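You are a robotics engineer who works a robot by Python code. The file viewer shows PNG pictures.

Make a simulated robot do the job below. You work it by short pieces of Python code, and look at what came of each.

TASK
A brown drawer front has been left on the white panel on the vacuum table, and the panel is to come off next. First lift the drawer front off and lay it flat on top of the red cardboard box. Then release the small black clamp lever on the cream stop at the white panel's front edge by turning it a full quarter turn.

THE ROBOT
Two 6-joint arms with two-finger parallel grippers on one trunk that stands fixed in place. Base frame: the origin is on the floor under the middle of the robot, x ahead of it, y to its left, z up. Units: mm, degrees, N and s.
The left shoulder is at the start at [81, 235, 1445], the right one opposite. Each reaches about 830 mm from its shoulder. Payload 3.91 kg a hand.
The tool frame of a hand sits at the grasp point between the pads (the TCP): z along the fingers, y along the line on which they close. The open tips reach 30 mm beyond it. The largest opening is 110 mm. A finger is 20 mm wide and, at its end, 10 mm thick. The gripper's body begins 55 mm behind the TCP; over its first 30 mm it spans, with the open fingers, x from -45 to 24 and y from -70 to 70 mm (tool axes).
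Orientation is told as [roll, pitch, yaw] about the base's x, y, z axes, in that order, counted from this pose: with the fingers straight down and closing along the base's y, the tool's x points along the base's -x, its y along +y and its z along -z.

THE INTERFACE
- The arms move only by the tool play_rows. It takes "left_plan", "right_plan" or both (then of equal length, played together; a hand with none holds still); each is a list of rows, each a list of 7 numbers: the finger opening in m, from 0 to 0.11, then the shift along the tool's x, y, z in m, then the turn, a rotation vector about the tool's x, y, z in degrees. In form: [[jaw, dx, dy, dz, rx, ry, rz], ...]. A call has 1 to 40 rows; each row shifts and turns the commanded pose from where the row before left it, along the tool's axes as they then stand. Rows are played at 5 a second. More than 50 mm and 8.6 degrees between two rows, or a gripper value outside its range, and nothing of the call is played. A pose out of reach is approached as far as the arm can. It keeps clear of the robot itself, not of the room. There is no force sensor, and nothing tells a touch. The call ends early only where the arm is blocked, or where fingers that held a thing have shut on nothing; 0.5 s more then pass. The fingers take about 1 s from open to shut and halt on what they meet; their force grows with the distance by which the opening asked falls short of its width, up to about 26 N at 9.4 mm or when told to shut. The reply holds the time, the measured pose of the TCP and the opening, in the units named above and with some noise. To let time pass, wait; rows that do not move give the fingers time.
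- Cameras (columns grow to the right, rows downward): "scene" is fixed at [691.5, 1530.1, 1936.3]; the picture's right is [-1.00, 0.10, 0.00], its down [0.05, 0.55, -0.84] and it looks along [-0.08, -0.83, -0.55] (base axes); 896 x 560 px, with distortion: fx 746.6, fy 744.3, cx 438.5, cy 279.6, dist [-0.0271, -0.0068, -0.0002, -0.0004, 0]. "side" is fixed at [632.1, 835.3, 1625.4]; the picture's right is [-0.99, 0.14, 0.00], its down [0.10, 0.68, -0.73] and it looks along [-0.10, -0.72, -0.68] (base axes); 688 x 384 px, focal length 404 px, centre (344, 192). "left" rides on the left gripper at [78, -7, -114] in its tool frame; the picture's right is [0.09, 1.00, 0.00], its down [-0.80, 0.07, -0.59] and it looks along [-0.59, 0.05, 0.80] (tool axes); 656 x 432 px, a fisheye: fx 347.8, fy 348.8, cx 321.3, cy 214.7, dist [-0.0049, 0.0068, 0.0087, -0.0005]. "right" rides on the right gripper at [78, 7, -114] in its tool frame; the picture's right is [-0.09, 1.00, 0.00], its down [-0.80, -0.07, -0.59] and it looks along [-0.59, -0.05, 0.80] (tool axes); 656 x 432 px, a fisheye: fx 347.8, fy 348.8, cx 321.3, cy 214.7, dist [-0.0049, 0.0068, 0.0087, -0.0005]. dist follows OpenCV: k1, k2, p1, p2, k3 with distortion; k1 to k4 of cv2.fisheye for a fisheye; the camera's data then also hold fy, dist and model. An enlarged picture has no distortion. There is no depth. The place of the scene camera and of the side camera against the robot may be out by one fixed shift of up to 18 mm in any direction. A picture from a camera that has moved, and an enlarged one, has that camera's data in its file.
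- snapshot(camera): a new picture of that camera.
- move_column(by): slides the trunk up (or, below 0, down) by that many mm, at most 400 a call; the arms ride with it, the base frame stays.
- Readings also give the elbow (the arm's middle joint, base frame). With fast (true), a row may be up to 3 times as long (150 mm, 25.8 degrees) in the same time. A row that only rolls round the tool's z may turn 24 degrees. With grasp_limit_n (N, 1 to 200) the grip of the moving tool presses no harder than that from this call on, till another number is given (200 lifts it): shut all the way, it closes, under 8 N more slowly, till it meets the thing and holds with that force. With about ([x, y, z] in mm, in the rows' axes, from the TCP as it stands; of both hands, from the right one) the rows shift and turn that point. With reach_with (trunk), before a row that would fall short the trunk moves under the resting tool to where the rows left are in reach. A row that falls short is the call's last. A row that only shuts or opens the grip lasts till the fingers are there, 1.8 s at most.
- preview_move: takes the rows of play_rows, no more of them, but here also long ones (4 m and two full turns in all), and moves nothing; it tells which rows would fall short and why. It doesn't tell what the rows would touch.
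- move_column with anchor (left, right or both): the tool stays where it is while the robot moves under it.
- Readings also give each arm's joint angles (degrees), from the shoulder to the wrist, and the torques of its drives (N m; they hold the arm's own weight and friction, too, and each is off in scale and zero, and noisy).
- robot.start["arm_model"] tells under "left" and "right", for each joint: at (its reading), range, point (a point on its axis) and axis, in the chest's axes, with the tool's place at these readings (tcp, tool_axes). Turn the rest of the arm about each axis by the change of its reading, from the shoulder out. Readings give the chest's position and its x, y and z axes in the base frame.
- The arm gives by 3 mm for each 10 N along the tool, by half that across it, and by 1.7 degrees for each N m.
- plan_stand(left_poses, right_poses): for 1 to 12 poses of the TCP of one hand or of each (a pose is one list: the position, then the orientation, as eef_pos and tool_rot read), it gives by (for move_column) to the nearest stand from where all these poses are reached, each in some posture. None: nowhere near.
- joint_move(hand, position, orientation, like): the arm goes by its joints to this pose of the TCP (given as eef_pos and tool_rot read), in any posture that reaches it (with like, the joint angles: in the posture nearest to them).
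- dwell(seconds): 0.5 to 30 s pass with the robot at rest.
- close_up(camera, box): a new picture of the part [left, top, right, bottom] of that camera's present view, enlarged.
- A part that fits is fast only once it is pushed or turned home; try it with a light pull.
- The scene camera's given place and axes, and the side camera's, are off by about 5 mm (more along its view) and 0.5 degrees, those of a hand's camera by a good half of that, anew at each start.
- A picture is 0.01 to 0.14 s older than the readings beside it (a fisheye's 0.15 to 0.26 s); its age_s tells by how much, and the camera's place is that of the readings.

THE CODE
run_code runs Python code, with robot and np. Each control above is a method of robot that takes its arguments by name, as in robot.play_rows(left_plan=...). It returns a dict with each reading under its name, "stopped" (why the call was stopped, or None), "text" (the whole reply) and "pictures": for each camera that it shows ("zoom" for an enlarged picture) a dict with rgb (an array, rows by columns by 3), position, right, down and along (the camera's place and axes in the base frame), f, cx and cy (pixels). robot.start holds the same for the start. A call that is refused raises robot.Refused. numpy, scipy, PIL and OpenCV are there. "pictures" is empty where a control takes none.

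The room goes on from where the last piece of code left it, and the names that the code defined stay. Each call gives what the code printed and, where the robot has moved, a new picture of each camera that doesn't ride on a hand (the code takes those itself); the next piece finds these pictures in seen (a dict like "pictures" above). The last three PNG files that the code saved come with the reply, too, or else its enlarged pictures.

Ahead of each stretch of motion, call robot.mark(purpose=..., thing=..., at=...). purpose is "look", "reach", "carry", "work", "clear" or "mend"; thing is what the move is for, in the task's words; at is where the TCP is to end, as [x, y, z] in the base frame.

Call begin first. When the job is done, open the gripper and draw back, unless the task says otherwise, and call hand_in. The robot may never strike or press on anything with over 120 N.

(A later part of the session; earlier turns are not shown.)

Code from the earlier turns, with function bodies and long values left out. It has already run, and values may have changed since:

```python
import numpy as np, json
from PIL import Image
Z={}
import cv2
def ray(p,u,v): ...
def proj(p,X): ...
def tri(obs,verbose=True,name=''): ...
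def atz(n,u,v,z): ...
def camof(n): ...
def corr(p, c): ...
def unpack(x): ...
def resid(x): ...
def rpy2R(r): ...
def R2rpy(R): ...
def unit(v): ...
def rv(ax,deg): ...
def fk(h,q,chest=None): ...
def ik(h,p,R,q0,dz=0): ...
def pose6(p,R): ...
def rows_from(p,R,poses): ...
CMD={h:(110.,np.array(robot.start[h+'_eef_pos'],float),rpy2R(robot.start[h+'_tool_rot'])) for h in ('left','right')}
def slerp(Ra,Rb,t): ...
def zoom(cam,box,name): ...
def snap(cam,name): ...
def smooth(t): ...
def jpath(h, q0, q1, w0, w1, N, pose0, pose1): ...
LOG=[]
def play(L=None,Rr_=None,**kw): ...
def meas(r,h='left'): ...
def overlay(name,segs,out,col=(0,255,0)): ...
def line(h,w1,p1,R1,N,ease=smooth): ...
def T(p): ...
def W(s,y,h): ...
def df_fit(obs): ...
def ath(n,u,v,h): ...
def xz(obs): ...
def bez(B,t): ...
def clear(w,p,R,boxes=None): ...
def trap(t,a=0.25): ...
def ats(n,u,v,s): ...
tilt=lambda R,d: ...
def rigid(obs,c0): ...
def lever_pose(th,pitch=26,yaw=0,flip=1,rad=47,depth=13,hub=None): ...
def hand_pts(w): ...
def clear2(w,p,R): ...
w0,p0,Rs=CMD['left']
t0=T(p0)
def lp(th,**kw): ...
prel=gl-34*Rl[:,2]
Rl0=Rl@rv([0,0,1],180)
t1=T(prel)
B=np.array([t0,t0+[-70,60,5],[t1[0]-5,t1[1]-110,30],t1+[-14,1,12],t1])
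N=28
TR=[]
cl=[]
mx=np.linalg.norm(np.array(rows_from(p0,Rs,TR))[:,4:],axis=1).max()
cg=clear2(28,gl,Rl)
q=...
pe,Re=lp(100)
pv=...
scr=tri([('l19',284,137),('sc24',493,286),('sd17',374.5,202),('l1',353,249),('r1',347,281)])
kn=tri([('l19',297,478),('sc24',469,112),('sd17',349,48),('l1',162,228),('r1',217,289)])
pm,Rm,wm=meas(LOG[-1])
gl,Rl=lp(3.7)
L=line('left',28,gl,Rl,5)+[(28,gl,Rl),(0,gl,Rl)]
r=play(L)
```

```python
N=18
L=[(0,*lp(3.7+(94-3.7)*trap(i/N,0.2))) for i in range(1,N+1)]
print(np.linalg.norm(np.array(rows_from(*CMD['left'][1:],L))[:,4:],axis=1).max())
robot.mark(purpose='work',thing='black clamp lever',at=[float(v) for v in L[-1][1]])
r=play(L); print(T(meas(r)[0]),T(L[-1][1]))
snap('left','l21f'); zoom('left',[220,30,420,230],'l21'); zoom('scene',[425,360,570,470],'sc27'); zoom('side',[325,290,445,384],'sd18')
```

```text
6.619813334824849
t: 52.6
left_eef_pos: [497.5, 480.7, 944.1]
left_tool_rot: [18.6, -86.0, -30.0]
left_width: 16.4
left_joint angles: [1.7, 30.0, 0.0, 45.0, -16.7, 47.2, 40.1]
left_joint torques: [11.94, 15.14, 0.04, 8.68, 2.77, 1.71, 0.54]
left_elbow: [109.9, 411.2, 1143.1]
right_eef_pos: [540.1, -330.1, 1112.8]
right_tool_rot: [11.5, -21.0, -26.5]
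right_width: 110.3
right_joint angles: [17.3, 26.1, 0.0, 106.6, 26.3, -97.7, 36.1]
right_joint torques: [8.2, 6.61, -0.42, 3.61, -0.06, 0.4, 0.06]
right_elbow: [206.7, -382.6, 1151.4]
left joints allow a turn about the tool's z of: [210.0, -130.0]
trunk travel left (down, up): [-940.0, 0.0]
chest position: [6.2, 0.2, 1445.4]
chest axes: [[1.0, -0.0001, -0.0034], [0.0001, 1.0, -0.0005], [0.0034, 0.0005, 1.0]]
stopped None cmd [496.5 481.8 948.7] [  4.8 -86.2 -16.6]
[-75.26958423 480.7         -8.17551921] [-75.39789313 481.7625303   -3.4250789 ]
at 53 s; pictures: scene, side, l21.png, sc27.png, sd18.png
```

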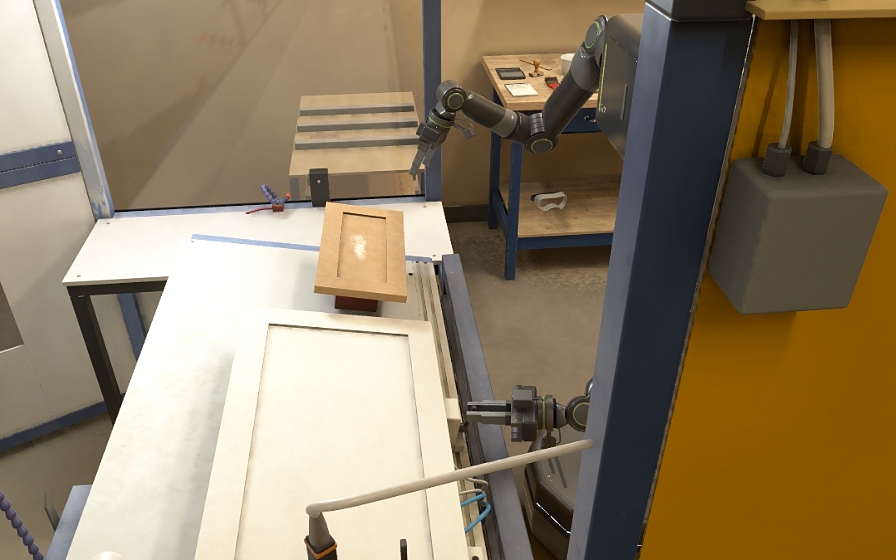

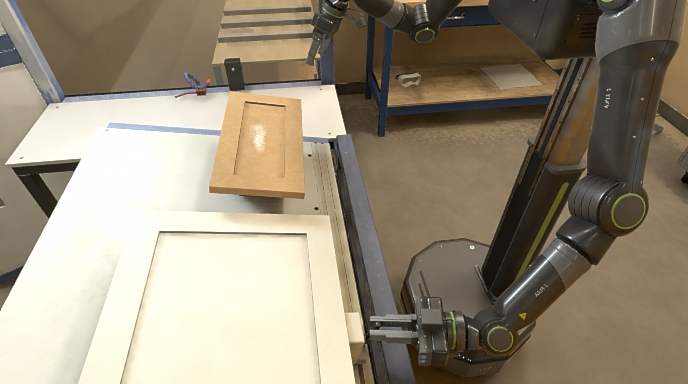

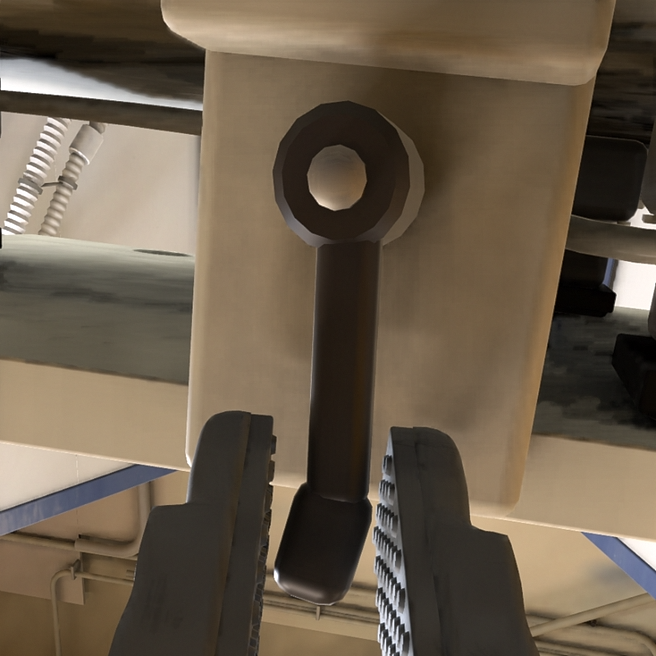

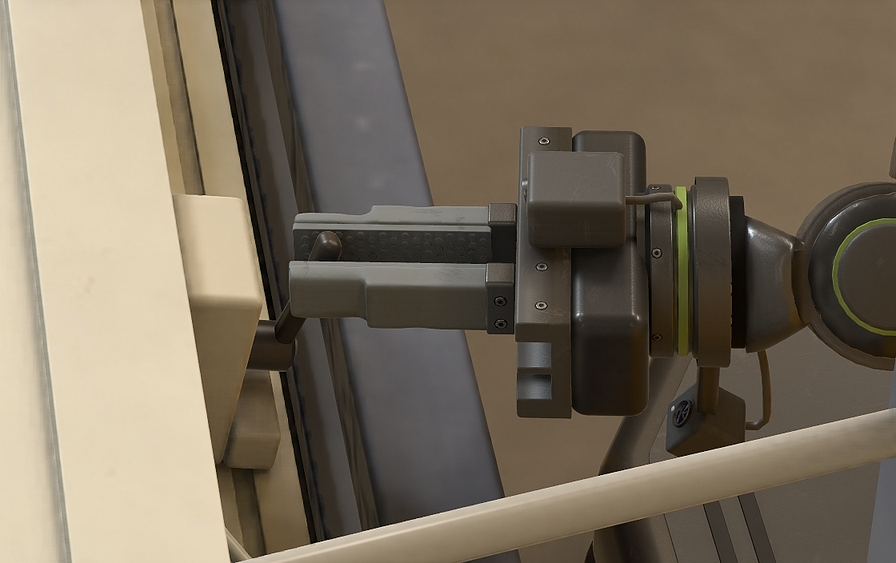

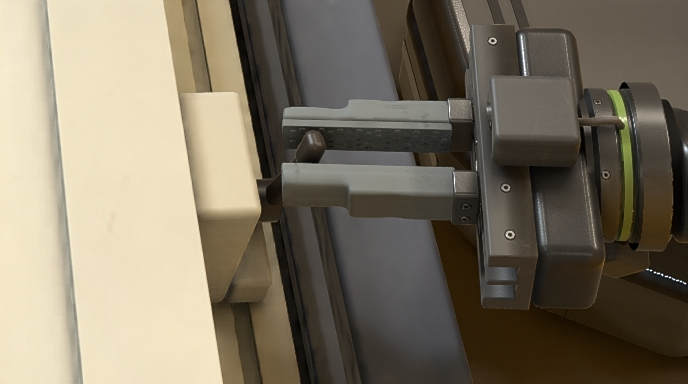

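```python
def aty(n,u,v,y):
    o,d=ray(Z[n],u,v); return o+d*(y-o[1])/d[1]
print('side view of shaft',[T(aty('sc27',u,v,475.5)).round(1) for u,v in ((284,335),(290,320),(322,255),(328,240))])
def ang(n,a_,b_):
    A_=T(ats(n,*a_));B_=T(ats(n,*b_)); d=B_-A_; return A_.round(1),B_.round(1),np.degrees(np.arctan2(d[2],-d[1])).round(2)
print('now shaft',ang('l21',(348.5,248,-51.5),(338.5,492,-57)))
print('now screw-knob',ang('l21',(336.5,178,-57),(320,545,-60)))
print('stop edges',ang('l21',(206,60,-30),(187,440,-30)),ang('l21',(589,90,-30),(523,490,-30)),ang('l21',(650,538,0),(10,446,0)))
print('start shaft l19',ang('l19',(316,205,-51.5),(308.5,430,-57)))
print('start shaft l20',ang('l20',(316,380,-51.5),(301,595,-57)))
print('stop edge l19',ang('l19',(355,266,-31),(635,335,-31)),'l20',ang('l20',(355,427,-31),(635,519,-31)))
# rectified views of the hub face
def rect(n,s,out):
    ys=np.linspace(474.6+14,474.6-14,420); hs=np.linspace(-55+14,-55-14,420)
    G=np.array([[W(s,y,h) for y in ys] for h in hs]).reshape(-1,3); uv=proj(Z[n],G).reshape(420,420,2).astype(np.float32)
    im=cv2.remap(Z[n]['rgb'],uv[...,0],uv[...,1],cv2.INTER_CUBIC); return (255*(im/255.)**0.55).astype(np.uint8)
Image.fromarray(np.hstack([rect('l20',-56,0),rect('l21',-56,0)])).save('hub.png')
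```

```text
side view of shaft [array([-51.1, 475.5, -50.3]), array([-51.8, 475.5, -42.5]), array([-57.3, 475.5,  -8.6]), array([-58. , 475.5,  -1. ])]
now shaft (array([-51.5, 476.3, -50. ]), array([-57. , 479.6, -15.6]), np.float64(95.47))
now screw-knob (array([-57. , 474.5, -58.9]), array([-60. , 478.1,  -7.8]), np.float64(94.01))
stop edges (array([-30. , 446.9, -74.5]), array([-30. , 447.1, -13.4]), np.float64(90.13)) (array([-30. , 506.7, -75.5]), array([-30. , 507.7, -13.4]), np.float64(90.98)) (array([ 0.000e+00,  5.356e+02, -1.000e-01]), array([  0. , 397.5,   1.1]), np.float64(0.49))
start shaft l19 (array([-51.5, 464.5, -52.7]), array([-57. , 432.1, -50.1]), np.float64(4.59))
start shaft l20 (array([-51.5, 463.4, -53.3]), array([-57. , 430.6, -50.5]), np.float64(4.91))
stop edge l19 (array([-31. , 447.4, -56.9]), array([-31. , 447.6,  -9.7]), np.float64(90.32)) l20 (array([-31. , 446.5, -56.6]), array([-31. , 446.5,  -9. ]), np.float64(90.02))
at 53 s; pictures: hub.png
```

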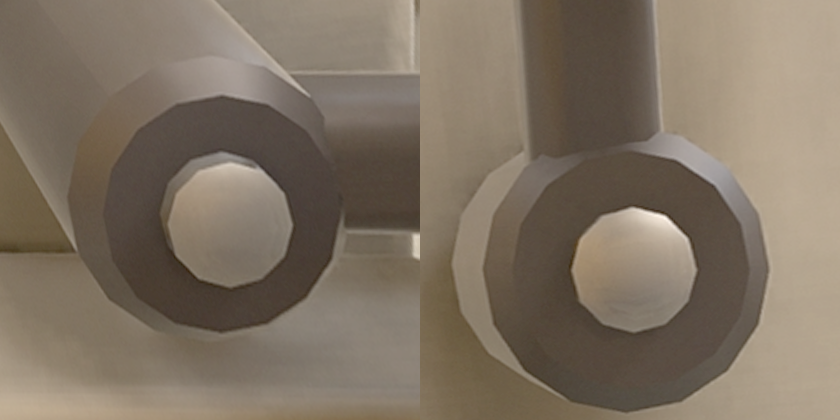

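```python
L=[(0,*lp(96,rad=45.5)),(0,*lp(97.5,rad=44.5))]
robot.mark(purpose='work',thing='black clamp lever',at=[float(v) for v in L[-1][1]])
r=play(L); print(T(meas(r)[0]),T(L[-1][1]))
zoom('left',[220,30,420,230],'l22')
Image.fromarray(np.hstack([rect('l21',-56,0),rect('l22',-56,0)])).save('hub.png')
```

```text
t: 53.3
left_eef_pos: [498.1, 481.7, 943.3]
left_tool_rot: [-37.1, -86.2, 25.2]
left_width: 17.0
left_joint angles: [2.8, 29.9, 0.0, 42.3, -16.5, 49.8, 43.1]
left_joint torques: [11.62, 17.42, -0.45, 6.36, 2.86, 0.79, 0.65]
left_elbow: [115.2, 409.9, 1144.1]
right_eef_pos: [539.2, -332.1, 1112.2]
right_tool_rot: [11.6, -20.9, -26.6]
right_width: 110.3
right_joint angles: [17.3, 26.1, 0.0, 106.5, 26.3, -97.6, 36.0]
right_joint torques: [8.55, 6.73, -0.26, 3.4, 0.06, 0.46, 0.17]
right_elbow: [206.7, -382.6, 1151.4]
left joints allow a turn about the tool's z of: [210.0, -120.0]
trunk travel left (down, up): [-940.0, 0.0]
chest position: [3.8, -1.2, 1445.7]
chest axes: [[1.0, -0.0004, -0.0031], [0.0004, 1.0, 0.0009], [0.0031, -0.0009, 1.0]]
stopped None cmd [497.  484.4 945.8] [-46.  -85.4  34.1]
[-74.82854984 481.7         -9.07300942] [-75.43597123 484.35188636  -6.39151892]
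at 53 s; pictures: scene, side, l22.png, hub.png
```

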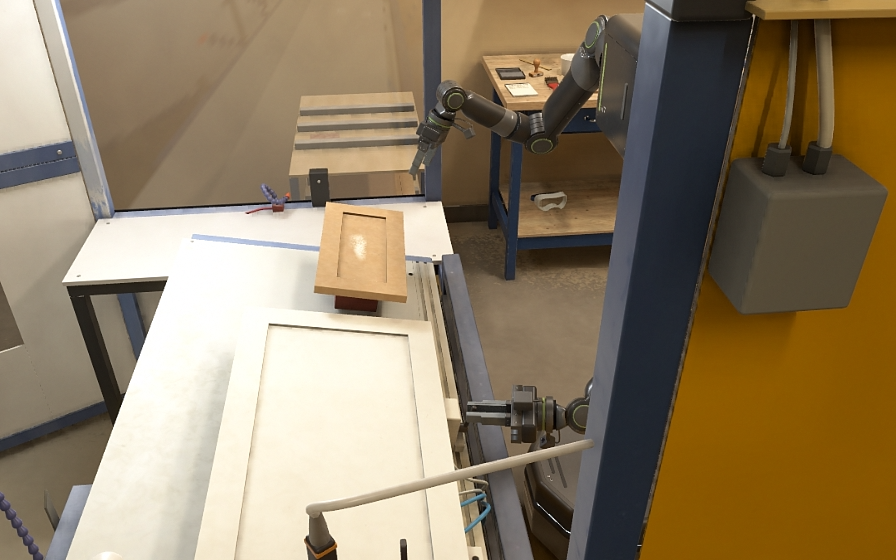

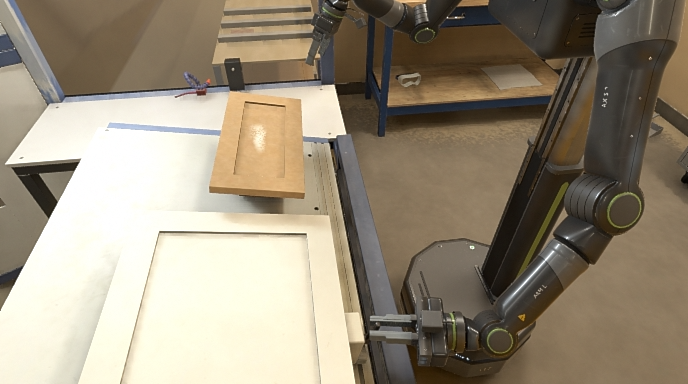

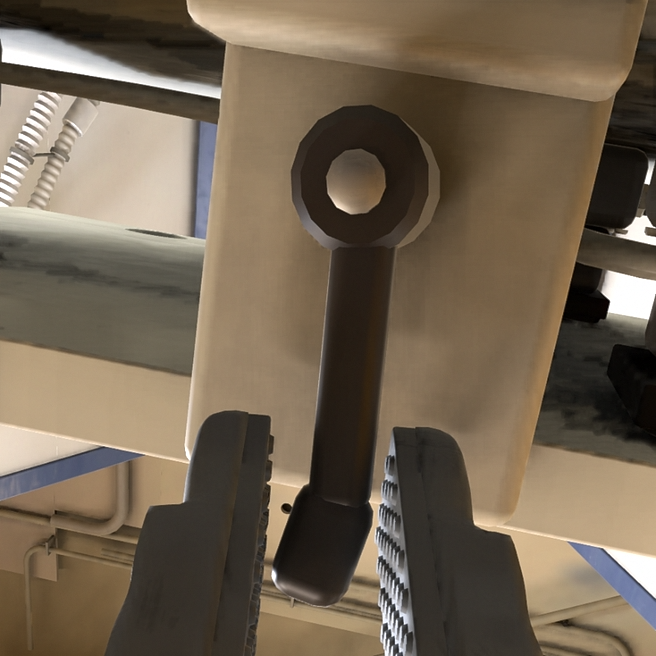

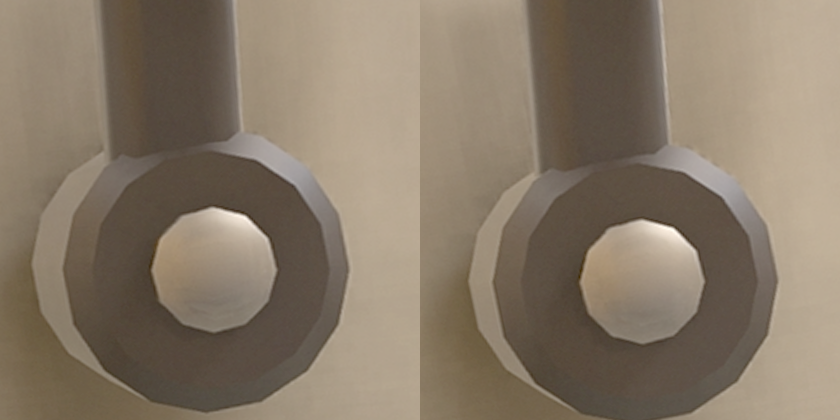

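```python
print('shaft',ang('l22',(362.5,252,-51.5),(339.5,495,-57)),ang('l22',(226,50,-30),(186,435,-30)))
w0,p0,Rs=CMD['left']
pe=p0-85*Rs[:,2]+np.array([0,-3,45.])
Bz=np.array([p0,p0-55*Rs[:,2]+[0,-3,0],pe])
L=[(40,p0,Rs)]*3+[(40,bez(Bz,smooth(i/8)),Rs) for i in range(1,9)]
pv=robot.preview_move(left_plan=rows_from(p0,Rs,L))['text']; print(pv)
if 'every row' in pv:
    robot.mark(purpose='clear',thing='black clamp lever',at=[float(v) for v in pe])
    r=play(L)
    p=snap('left','l23f'); u,v=proj(p,W(-55,475,-40))[0]; print(u,v)
    zoom('left',[int(u-70),max(0,int(v-70)),int(u+70),max(0,int(v-70))+140],'l23'); zoom('scene',[290,195,500,330],'sc28'); zoom('scene',[425,360,570,470],'sc29')
```

```text
shaft (array([-51.5, 475.7, -50.9]), array([-57. , 479.2, -16.7]), np.float64(95.85)) (array([-30. , 446.2, -75.4]), array([-30. , 446.8, -13.9]), np.float64(90.54))
every row is in reach
t: 56.5
left_eef_pos: [415.6, 498.7, 994.0]
left_tool_rot: [-44.1, -85.2, 32.2]
left_width: 40.1
left_joint angles: [-15.6, 37.1, 0.0, 67.7, -8.7, 41.5, 45.8]
left_joint torques: [1.55, 10.93, 0.02, 4.7, 0.49, 0.84, -0.04]
left_elbow: [6.9, 444.2, 1172.5]
right_eef_pos: [538.1, -331.0, 1112.3]
right_tool_rot: [11.5, -20.9, -26.5]
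right_width: 110.3
right_joint angles: [17.4, 26.1, 0.0, 106.4, 26.3, -97.6, 36.0]
right_joint torques: [8.65, 6.69, -0.14, 3.69, 0.01, 0.44, 0.18]
right_elbow: [207.9, -382.5, 1150.2]
left joints allow a turn about the tool's z of: [210.0, -120.0]
trunk travel left (down, up): [-940.0, 0.0]
chest position: [3.0, 1.6, 1444.4]
chest axes: [[1.0, 0.0, -0.0024], [0.0, 1.0, -0.0007], [0.0024, 0.0007, 1.0]]
stopped None cmd [414.  499.  995.6] [-46.  -85.4  34.1]
333.7649967663153 5.689945255368542
at 57 s; pictures: scene, side, l23.png, sc28.png, sc29.png
```

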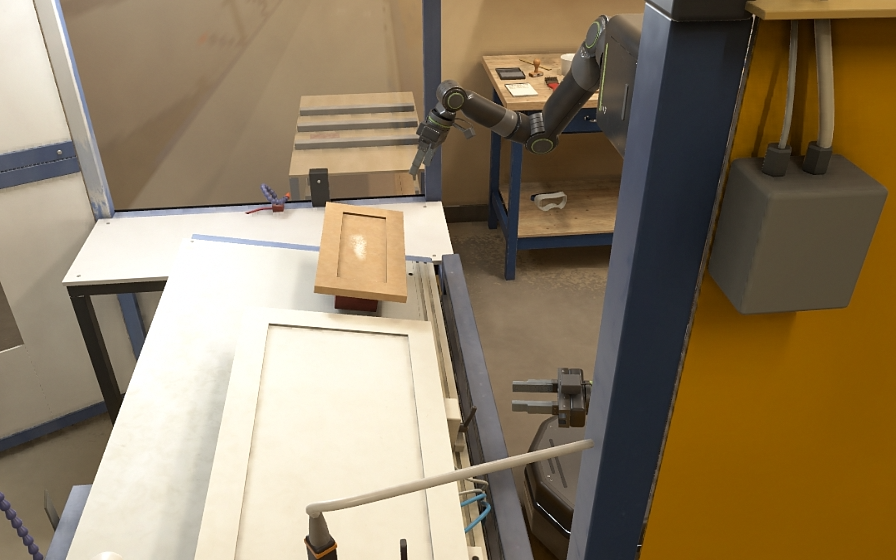

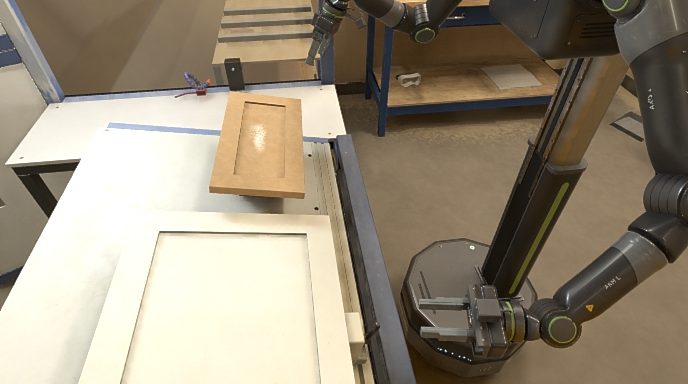

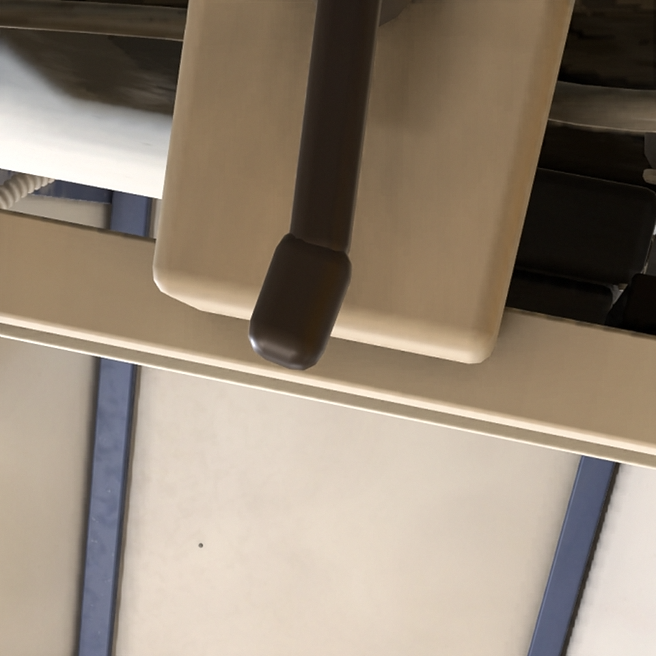

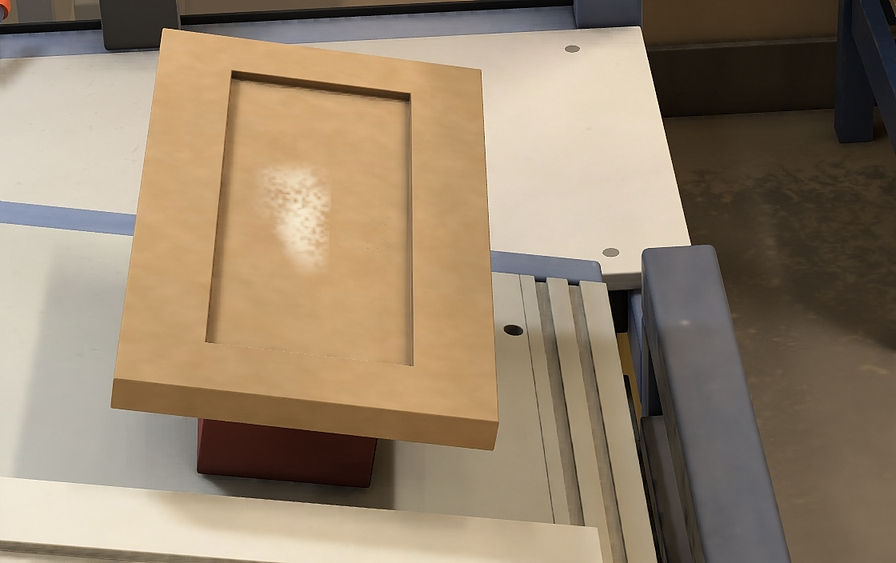

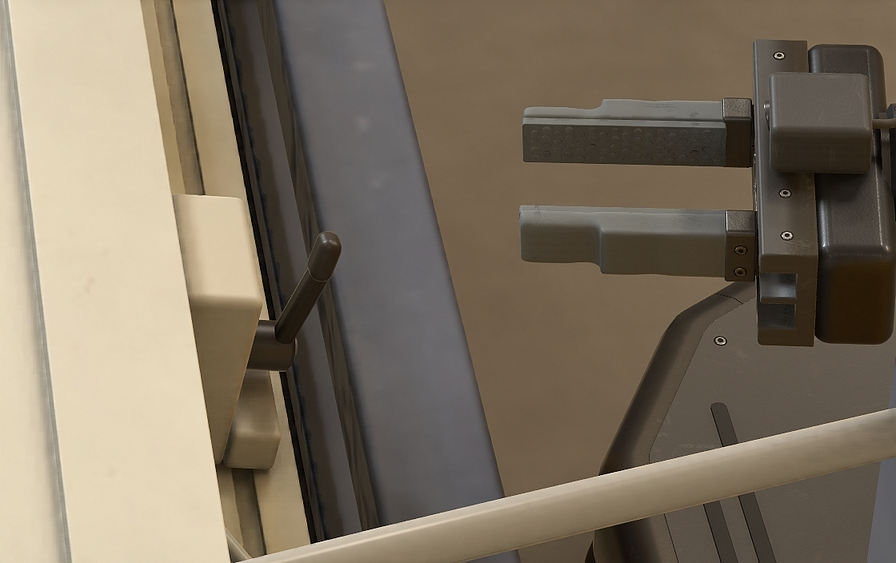

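```python
print('shaft',ang('l23',(349,5,-52),(321,235,-57)),'stop edge',ang('l23',(188,5,-30),(154,260,-30)))
```

```text
shaft (array([-52. , 476.3, -46.7]), array([-57. , 479. , -16.5]), np.float64(95.04)) stop edge (array([-30. , 446.7, -48.4]), array([-30. , 446.7, -11.1]), np.float64(90.15))
at 57 s; pictures: none, as the robot has not moved
```

Request:
hand_in()

```text
Handed in.
```

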